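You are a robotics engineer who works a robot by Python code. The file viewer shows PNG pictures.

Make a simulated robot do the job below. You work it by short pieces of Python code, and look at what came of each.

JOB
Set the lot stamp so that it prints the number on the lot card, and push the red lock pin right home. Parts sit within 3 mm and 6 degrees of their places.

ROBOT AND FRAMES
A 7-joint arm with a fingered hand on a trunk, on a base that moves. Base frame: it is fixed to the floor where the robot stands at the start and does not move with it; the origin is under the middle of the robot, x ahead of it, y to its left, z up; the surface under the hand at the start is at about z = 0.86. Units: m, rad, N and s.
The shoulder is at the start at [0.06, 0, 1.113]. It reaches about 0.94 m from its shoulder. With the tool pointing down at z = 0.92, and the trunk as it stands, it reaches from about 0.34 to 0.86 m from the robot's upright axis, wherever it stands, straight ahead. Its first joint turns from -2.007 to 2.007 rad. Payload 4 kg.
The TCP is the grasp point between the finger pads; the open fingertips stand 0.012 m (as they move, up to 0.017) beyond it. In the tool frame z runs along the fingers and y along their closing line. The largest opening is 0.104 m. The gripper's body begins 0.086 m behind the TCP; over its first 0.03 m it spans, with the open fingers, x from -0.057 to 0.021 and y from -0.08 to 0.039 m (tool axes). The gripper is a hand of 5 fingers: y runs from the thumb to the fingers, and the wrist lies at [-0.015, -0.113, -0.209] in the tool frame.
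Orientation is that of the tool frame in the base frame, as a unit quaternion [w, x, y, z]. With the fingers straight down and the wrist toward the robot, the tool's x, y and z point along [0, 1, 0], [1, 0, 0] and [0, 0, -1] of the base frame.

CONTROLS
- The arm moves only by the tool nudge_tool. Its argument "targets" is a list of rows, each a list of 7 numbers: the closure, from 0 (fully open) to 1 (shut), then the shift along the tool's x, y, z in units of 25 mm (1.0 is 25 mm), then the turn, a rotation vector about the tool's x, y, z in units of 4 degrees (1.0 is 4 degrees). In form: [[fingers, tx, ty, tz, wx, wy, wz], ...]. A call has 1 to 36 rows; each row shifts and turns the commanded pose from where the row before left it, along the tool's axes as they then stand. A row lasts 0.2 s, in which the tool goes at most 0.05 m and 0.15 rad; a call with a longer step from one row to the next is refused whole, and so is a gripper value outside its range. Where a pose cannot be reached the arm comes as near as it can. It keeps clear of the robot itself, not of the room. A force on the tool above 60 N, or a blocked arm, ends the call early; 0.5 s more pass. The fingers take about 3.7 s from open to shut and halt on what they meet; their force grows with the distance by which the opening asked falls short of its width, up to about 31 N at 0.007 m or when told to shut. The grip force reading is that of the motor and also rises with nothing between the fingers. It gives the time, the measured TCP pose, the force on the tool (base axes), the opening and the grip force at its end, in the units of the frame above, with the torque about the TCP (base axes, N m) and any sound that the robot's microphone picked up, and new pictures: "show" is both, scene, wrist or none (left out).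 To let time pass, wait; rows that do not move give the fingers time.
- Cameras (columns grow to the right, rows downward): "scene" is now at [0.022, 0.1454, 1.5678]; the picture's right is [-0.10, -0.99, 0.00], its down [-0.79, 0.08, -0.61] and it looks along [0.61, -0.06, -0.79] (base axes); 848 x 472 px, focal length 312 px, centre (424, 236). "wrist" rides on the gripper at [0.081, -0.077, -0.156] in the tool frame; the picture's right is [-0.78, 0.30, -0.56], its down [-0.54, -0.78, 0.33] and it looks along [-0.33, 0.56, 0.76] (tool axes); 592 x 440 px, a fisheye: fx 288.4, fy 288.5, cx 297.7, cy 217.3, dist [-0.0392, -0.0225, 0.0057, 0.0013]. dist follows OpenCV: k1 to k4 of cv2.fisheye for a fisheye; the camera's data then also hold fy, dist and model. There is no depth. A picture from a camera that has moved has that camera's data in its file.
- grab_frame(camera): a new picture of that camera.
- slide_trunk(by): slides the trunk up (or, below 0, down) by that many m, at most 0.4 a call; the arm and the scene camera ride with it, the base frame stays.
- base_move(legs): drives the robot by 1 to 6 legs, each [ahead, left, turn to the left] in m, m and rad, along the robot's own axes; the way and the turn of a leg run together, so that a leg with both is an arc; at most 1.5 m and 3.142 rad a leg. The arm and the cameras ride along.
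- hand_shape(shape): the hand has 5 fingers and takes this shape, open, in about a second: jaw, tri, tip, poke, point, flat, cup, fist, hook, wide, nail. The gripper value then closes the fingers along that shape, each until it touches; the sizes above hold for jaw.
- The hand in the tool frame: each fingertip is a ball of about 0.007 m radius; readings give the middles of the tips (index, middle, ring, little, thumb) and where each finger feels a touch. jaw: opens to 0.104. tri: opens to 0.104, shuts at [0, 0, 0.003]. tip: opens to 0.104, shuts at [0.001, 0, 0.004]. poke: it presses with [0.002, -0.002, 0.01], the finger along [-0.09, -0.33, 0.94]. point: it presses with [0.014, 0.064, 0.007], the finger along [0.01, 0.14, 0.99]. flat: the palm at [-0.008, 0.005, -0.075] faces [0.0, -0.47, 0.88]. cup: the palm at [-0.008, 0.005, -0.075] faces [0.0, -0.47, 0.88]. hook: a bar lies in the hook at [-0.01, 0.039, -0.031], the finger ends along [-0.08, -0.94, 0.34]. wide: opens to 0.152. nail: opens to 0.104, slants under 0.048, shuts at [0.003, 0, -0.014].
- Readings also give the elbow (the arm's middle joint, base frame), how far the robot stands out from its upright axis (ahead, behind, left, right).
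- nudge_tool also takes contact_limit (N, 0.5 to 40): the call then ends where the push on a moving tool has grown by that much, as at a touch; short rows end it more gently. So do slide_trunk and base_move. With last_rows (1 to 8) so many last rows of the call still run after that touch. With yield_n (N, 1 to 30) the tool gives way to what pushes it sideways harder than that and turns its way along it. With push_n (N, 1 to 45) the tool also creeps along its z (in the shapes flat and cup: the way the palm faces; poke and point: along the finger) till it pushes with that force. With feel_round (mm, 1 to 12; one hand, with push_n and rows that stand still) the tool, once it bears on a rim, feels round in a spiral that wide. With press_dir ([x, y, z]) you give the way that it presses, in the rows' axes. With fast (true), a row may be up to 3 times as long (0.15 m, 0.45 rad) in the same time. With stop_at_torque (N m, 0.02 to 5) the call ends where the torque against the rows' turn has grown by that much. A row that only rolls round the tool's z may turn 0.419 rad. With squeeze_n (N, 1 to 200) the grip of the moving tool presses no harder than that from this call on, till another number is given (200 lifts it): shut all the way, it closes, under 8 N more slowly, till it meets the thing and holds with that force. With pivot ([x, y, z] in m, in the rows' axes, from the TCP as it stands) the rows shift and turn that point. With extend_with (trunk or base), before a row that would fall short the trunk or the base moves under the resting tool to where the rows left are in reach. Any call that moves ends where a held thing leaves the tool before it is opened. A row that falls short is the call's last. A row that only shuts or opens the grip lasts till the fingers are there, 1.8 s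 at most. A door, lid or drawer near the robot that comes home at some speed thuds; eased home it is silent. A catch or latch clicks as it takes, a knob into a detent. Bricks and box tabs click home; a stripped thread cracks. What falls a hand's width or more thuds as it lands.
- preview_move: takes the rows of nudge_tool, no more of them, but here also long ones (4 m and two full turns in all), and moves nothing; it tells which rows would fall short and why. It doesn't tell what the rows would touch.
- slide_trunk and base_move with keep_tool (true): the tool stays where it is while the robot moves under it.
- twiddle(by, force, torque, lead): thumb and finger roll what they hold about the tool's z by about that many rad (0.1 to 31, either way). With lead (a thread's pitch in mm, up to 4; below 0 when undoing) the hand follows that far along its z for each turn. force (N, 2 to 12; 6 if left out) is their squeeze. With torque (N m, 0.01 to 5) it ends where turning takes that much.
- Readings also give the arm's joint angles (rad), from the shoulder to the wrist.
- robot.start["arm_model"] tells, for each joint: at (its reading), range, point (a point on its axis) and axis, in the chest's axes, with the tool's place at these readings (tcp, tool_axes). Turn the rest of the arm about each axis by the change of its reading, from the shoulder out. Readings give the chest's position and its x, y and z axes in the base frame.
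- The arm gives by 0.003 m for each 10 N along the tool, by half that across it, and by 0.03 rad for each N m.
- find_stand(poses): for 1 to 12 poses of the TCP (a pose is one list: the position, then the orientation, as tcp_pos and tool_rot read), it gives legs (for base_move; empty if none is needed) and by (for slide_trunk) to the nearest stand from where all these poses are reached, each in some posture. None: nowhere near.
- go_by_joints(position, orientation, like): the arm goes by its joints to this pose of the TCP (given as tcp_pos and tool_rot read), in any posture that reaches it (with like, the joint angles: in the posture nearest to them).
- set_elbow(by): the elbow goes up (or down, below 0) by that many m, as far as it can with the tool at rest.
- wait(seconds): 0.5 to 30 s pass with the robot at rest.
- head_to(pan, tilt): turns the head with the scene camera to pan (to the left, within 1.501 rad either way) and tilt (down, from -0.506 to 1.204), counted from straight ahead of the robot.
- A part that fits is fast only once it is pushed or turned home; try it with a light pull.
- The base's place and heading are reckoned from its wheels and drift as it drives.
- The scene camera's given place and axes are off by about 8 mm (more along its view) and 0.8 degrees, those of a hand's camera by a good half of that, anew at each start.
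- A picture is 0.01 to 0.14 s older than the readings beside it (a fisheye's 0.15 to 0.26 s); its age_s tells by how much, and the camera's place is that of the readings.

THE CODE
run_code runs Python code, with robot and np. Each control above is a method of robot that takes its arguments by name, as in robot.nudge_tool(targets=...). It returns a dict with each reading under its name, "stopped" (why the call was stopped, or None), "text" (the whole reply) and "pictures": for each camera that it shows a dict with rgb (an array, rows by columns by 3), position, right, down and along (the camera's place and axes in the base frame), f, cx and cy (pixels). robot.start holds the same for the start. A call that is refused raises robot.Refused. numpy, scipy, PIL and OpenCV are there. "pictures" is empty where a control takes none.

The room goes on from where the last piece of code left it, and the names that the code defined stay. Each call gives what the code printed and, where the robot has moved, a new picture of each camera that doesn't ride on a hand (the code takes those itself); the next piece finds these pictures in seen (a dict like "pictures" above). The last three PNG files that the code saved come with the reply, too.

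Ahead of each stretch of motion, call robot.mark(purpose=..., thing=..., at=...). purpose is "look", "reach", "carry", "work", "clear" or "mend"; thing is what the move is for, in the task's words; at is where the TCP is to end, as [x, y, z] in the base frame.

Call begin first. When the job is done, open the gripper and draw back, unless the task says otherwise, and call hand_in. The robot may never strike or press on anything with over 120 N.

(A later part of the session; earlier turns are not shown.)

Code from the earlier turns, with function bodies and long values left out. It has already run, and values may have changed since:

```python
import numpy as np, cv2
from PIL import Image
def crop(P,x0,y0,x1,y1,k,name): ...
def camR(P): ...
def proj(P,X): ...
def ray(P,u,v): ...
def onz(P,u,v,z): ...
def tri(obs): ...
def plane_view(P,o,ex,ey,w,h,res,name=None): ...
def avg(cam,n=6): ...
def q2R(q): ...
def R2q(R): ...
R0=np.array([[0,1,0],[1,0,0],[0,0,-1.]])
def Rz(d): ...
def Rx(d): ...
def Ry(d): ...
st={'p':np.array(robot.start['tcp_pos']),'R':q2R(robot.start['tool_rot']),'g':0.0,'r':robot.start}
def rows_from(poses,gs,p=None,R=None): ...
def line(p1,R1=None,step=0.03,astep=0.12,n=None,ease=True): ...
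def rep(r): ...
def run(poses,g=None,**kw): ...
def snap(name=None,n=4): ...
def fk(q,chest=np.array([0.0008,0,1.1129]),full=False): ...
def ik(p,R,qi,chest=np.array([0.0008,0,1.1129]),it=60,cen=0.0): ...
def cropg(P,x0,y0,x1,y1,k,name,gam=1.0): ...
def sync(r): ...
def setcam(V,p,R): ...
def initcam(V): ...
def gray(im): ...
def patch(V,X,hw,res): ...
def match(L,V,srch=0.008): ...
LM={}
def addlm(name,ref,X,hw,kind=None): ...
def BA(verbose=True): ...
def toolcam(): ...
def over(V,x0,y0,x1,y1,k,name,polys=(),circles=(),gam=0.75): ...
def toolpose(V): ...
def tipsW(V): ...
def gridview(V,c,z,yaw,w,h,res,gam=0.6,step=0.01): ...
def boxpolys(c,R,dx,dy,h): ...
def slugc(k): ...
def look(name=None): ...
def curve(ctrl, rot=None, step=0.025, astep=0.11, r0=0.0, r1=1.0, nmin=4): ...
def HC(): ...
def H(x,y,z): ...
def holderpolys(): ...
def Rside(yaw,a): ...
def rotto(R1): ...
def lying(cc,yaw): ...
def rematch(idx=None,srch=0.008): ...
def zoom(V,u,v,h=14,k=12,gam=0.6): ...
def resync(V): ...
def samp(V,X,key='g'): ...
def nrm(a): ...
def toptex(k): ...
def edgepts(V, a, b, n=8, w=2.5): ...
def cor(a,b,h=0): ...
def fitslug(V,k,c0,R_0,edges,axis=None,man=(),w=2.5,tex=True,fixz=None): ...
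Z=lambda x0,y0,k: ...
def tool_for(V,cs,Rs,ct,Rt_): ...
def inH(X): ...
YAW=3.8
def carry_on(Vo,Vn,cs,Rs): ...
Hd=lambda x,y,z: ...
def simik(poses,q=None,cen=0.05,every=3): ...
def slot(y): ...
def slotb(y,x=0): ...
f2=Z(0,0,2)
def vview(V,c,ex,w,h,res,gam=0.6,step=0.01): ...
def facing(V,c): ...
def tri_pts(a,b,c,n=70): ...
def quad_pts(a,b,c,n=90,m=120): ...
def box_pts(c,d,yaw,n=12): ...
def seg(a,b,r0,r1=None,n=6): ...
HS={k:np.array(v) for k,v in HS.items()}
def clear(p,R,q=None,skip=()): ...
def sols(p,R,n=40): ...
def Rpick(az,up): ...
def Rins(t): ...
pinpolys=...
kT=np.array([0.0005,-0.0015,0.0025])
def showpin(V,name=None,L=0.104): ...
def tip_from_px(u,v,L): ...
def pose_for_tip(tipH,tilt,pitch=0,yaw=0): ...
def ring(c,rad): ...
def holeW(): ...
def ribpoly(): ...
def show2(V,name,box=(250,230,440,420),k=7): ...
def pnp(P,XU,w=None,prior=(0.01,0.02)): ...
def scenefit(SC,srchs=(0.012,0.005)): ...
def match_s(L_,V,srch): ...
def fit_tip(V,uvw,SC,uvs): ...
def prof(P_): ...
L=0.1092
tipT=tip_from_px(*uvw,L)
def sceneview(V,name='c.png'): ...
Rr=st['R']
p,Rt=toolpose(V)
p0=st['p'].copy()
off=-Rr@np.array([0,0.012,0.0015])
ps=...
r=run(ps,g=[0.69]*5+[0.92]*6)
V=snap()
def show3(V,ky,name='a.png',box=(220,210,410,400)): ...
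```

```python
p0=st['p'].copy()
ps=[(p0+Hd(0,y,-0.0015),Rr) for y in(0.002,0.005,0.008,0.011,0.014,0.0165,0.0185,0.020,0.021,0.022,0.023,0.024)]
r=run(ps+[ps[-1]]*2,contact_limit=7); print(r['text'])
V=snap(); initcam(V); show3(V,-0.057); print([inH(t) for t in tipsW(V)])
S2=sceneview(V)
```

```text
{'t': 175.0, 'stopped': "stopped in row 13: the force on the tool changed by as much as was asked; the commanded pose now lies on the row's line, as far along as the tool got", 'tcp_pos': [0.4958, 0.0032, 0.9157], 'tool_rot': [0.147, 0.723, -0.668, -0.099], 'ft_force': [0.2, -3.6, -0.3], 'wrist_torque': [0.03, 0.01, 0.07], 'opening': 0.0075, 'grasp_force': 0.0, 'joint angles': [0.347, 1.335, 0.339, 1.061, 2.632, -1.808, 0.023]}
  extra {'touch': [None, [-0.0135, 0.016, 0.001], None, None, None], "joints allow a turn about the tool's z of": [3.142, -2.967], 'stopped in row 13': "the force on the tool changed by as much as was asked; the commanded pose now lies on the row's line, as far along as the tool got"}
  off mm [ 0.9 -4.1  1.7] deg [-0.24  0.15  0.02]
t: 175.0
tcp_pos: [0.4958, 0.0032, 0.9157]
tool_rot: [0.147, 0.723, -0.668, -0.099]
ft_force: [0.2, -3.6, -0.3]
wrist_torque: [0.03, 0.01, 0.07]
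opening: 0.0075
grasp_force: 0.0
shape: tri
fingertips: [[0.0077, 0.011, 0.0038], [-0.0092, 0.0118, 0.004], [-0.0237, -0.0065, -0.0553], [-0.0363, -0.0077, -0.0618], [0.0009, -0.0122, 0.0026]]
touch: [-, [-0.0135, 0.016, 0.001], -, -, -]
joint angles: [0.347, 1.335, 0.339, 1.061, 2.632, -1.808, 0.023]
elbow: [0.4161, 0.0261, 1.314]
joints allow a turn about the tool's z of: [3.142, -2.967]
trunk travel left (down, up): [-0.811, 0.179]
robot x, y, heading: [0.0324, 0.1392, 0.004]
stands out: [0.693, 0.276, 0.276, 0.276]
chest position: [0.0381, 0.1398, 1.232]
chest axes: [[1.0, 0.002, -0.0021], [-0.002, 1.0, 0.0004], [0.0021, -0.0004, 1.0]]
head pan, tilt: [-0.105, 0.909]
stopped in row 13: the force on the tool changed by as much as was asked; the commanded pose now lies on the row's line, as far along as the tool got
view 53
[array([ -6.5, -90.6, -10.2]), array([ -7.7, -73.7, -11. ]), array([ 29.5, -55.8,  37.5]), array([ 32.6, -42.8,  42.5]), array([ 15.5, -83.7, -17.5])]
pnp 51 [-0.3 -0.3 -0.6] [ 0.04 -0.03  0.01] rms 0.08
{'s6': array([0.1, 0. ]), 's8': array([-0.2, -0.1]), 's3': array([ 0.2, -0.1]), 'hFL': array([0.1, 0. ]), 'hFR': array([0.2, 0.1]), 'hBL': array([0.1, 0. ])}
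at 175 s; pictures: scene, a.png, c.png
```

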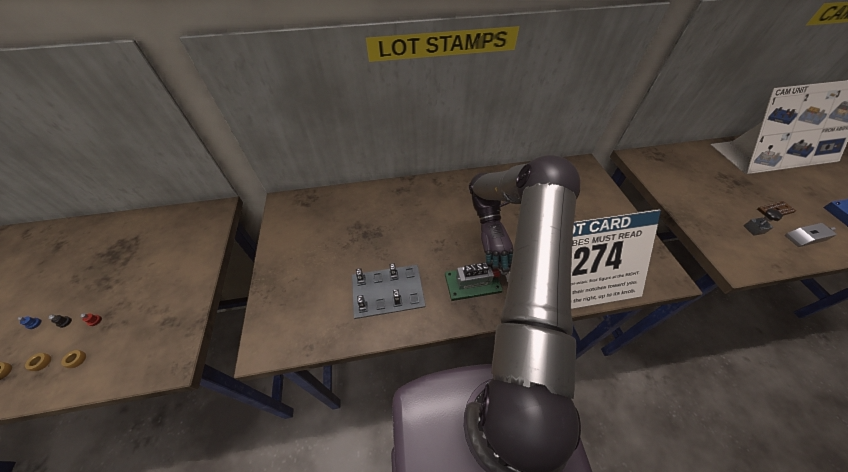

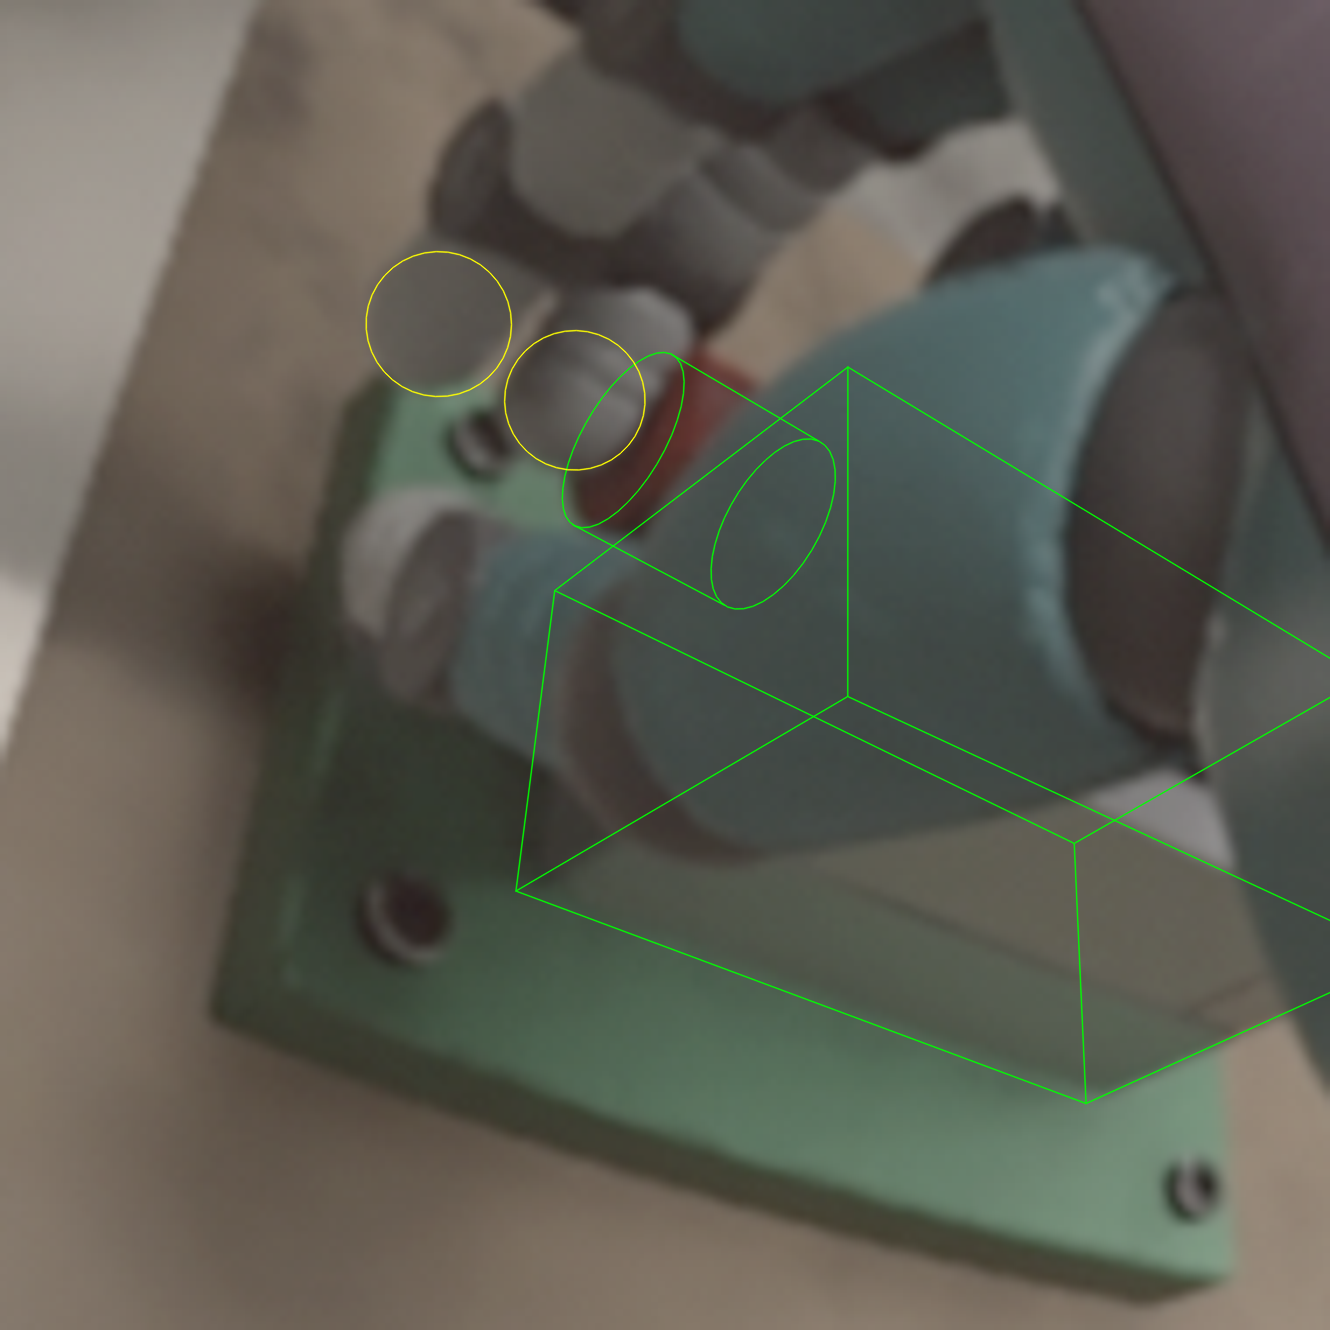

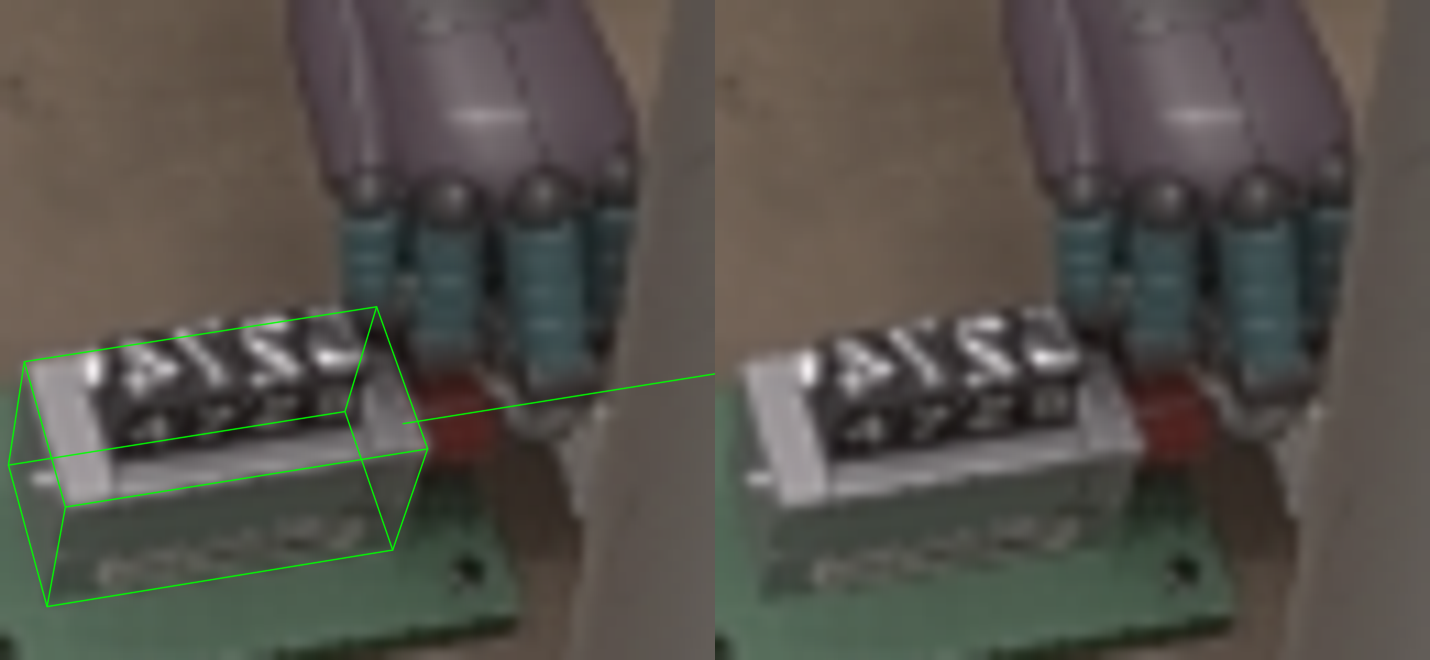

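```python
HS.pop('pin',None)
p0=st['p'].copy(); end=H(0.035,0.04,0.13); Re=Rz(YAW)@Ry(5)@Rz(180)@R0
robot.mark(purpose='clear',thing='red lock pin',at=list(map(float,end)))
ps=curve([p0+Hd(0.002,-0.012,0.002),p0+Hd(0.02,-0.008,0.06),end+Hd(0,-0.06,-0.02),end],rotto(Re),step=0.018,r0=0.35)
print(len(ps),[clear(a,b)[0] for a,b in ps])
pv=robot.preview_move(targets=rows_from(ps,[0]*60))['text']; print(pv)
if pv.startswith('every'):
    n=len(ps); r=run(ps+[ps[-1]],g=[0.92]*4+[0.6]*4+[0.0]*(n-7))
    V=look('b.png')
    S2=sceneview(V)
    u=proj(V,H(0,-0.01,0)); x0,y0=int(u[0])-70,int(u[1])-60
    over(V,x0,y0,x0+140,y0+120,9,'a.png',gam=0.6)
```

```text
16 [(8, 'curl', 'slugs'), (15, 'curl', 'slugs'), (26, 'curl', 'slugs'), (27, 'fing', 'board'), (23, 'fing', 'board'), (20, 'fing', 'board'), (23, 'fing', 'board'), (31, 'fing', 'board'), (43, 'fing', 'board'), (56, 'fing', 'board'), (71, 'fing', 'board'), (82, 'fing', 'slugs'), (88, 'fing', 'slugs'), (93, 'fing', 'slugs'), (95, 'fing', 'slugs'), (97, 'fing', 'slugs')]
every row is in reach
fingertips at the last pose, as now bent (base frame): [[0.506, 0.12, 1.052], [0.504, 0.137, 1.052], [0.527, 0.154, 1.109], [0.528, 0.166, 1.116], [0.529, 0.13, 1.051]]
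{'t': 178.5, 'stopped': None, 'tcp_pos': [0.5179, 0.1301, 1.0552], 'tool_rot': [0.034, 0.729, -0.682, -0.03], 'ft_force': [-0.2, 0.4, -0.1], 'wrist_torque': [-0.01, 0.0, -0.01], 'opening': 0.1022, 'grasp_force': 0.1, 'joint angles': [0.361, 0.969, 0.649, 1.326, 2.74, -1.754, 0.281]}
  extra {"joints allow a turn about the tool's z of": [2.967, -3.665]}
  off mm [ 0.2  2.5 -1.4] deg [-0.16  0.19  0.02]
view 54
rms px 0.10620000000000002 HE [-3.4  4.4 -1.6] [-0.17 -0.36 -0.08] sd [0.1 0.1 0.2] [0.02 0.02 0.04] base [ 0.0001  0.0005 -0.003 ] table 0.8595
49 0 tool-reading [-0.  0. -0.] [-0. -0. -0.]
50 0 tool-reading [ 0. -0. -0.] [ 0. -0.  0.]
51 0 tool-reading [-0.  0. -0.] [0. 0. 0.]
52 0 tool-reading [-0. -0. -0.] [ 0. -0. -0.]
53 0 tool-reading [ 0.  0. -0.] [ 0. -0. -0.]
54 12 tool-reading [-0.2 -1.6 -0.2] [-0.14  0.02  0.08]
pnp 55 [-0.5 -0.4 -0.5] [ 0.02 -0.06  0.  ] rms 0.14
{'s6': array([ 0.1, -0. ]), 's8': array([-0.1, -0.1]), 'hFL': array([0.3, 0.1]), 'hFR': array([ 0.2, -0.1]), 'hBL': array([-0. ,  0.1]), 'cardB': array([ 0.1, -0.1])}
at 179 s; pictures: scene, b.png, c.png, a.png
```

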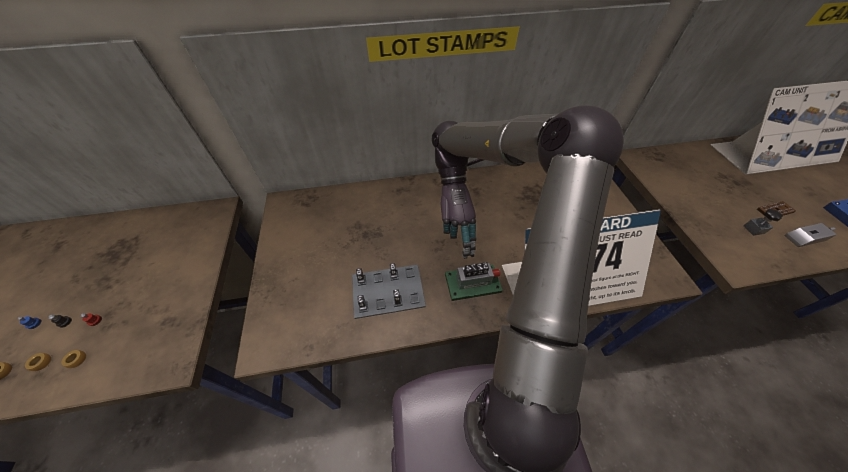

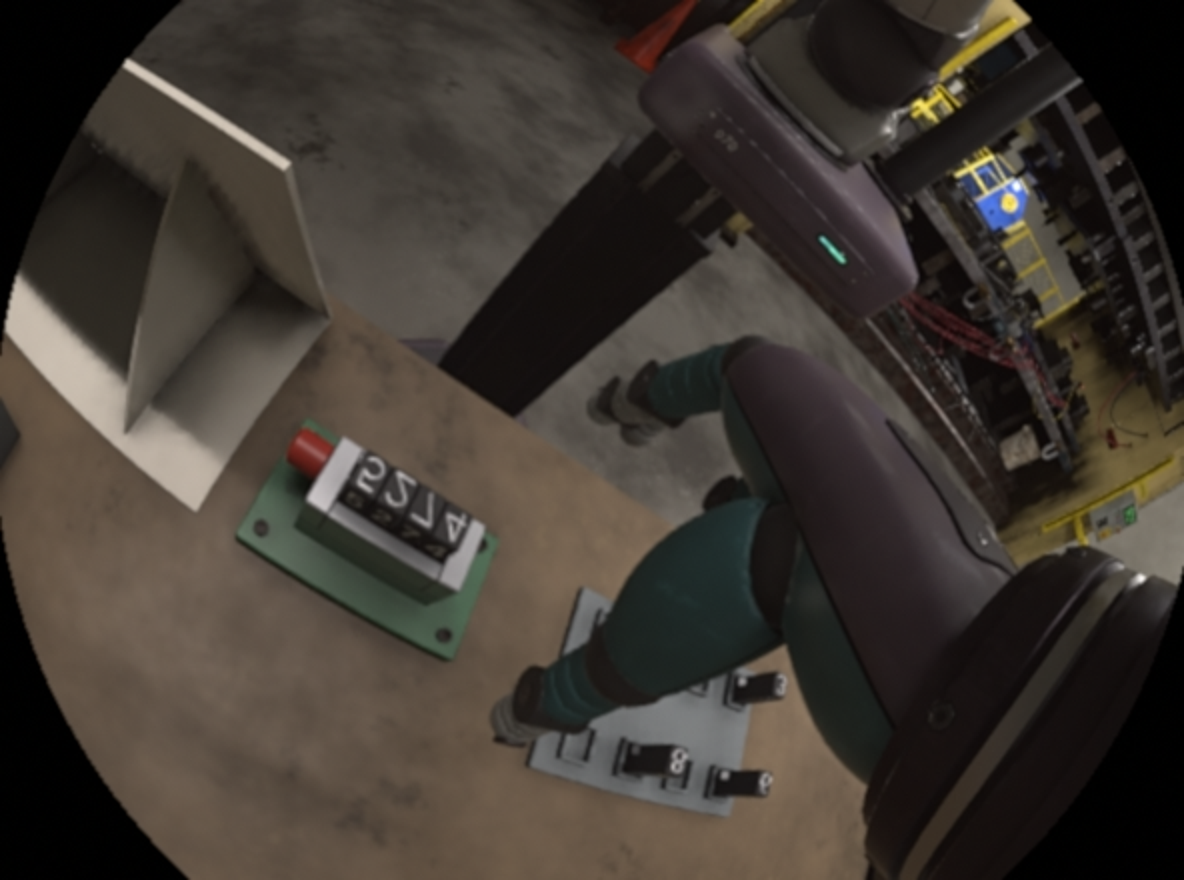

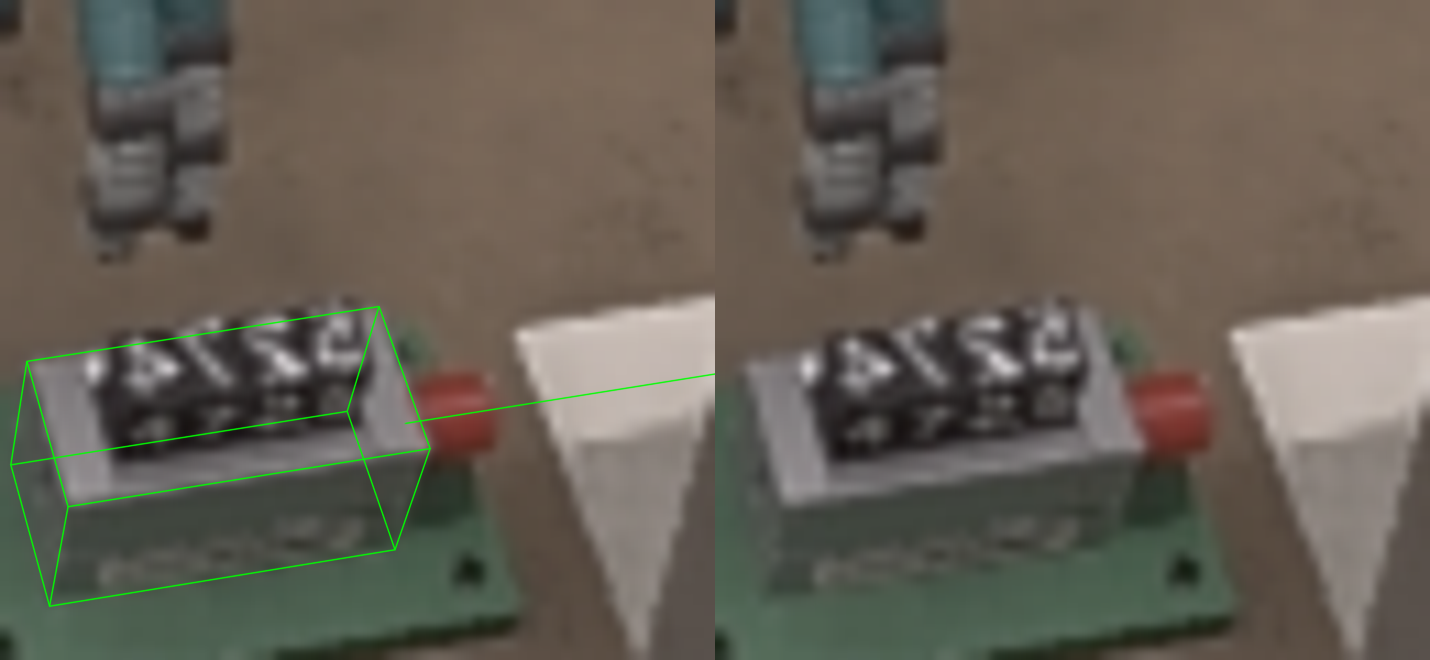

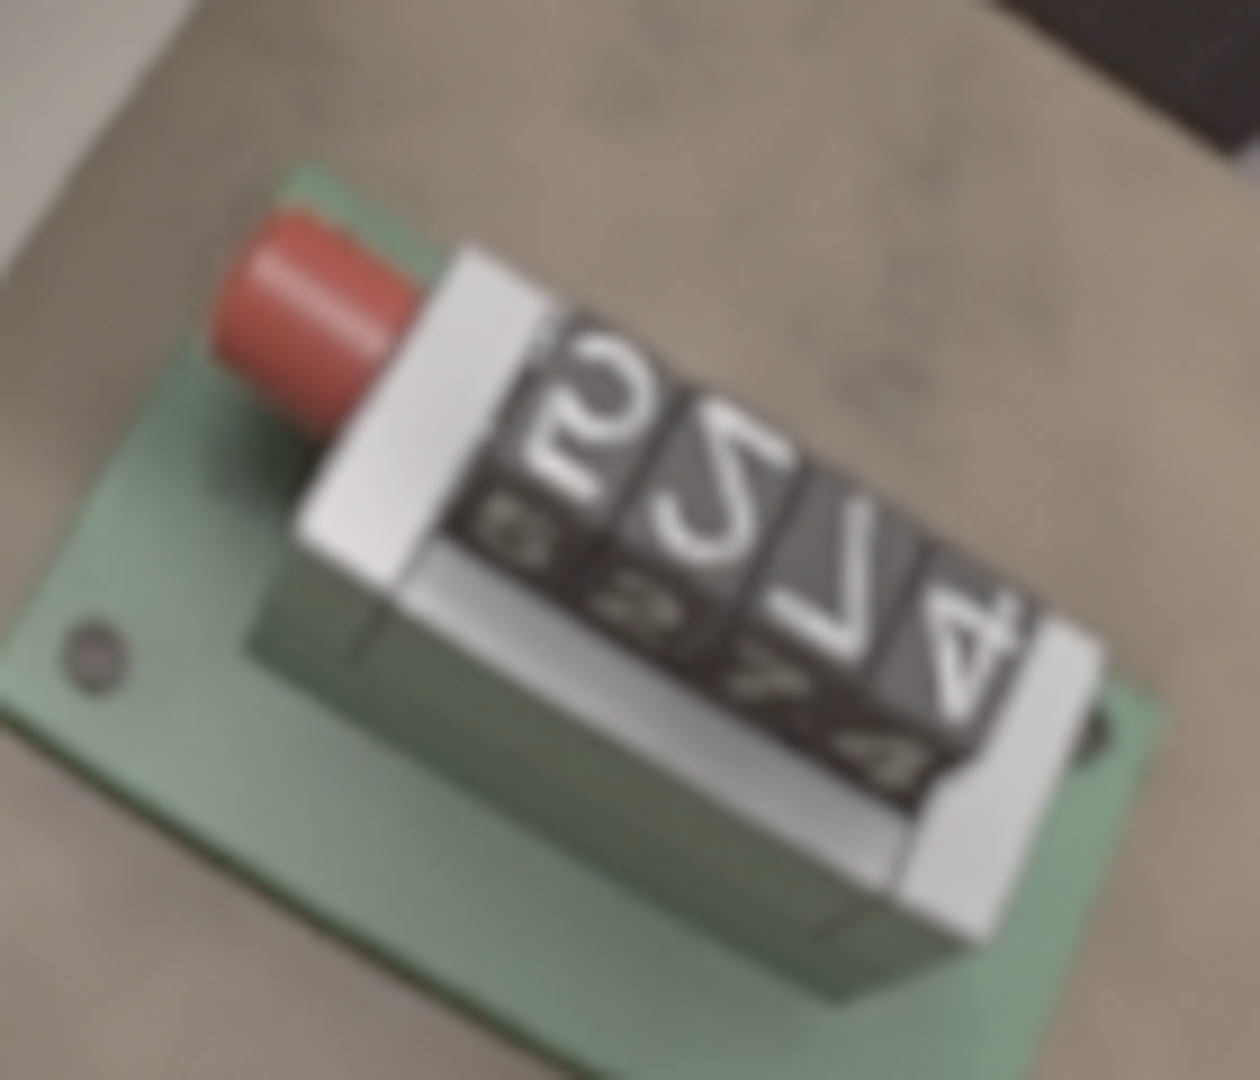

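```python
print(inH(V['position']))
a=gridview(V,HC(),HC()[2]+0.025,YAW,0.16,0.05,0.00012)[:,::-1]
b=gridview(V,H(-0.0072,-0.047,0),HC()[2]-0.004,YAW,0.16,0.05,0.00012)
Image.fromarray(np.vstack([a,b])).save('a.png')
print('card corner px off',(proj(V,LM['cardBk']['X'])-f2(195,511)).round(1))
```

```text
[122.3 -37.  278. ]
card corner px off [-0.2  0.7]
at 179 s; pictures: a.png
```

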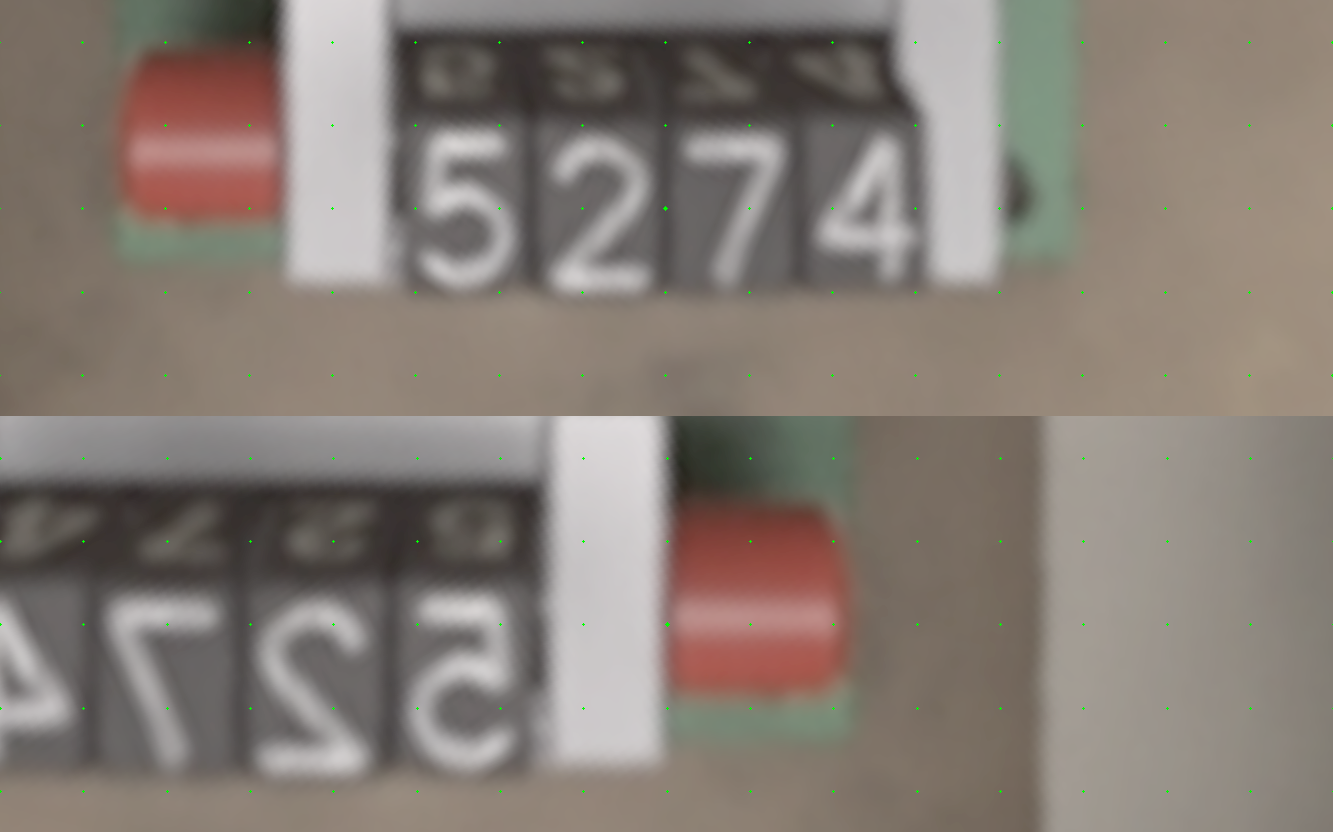

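Request:
hand_in()

```text
Handed in.
```

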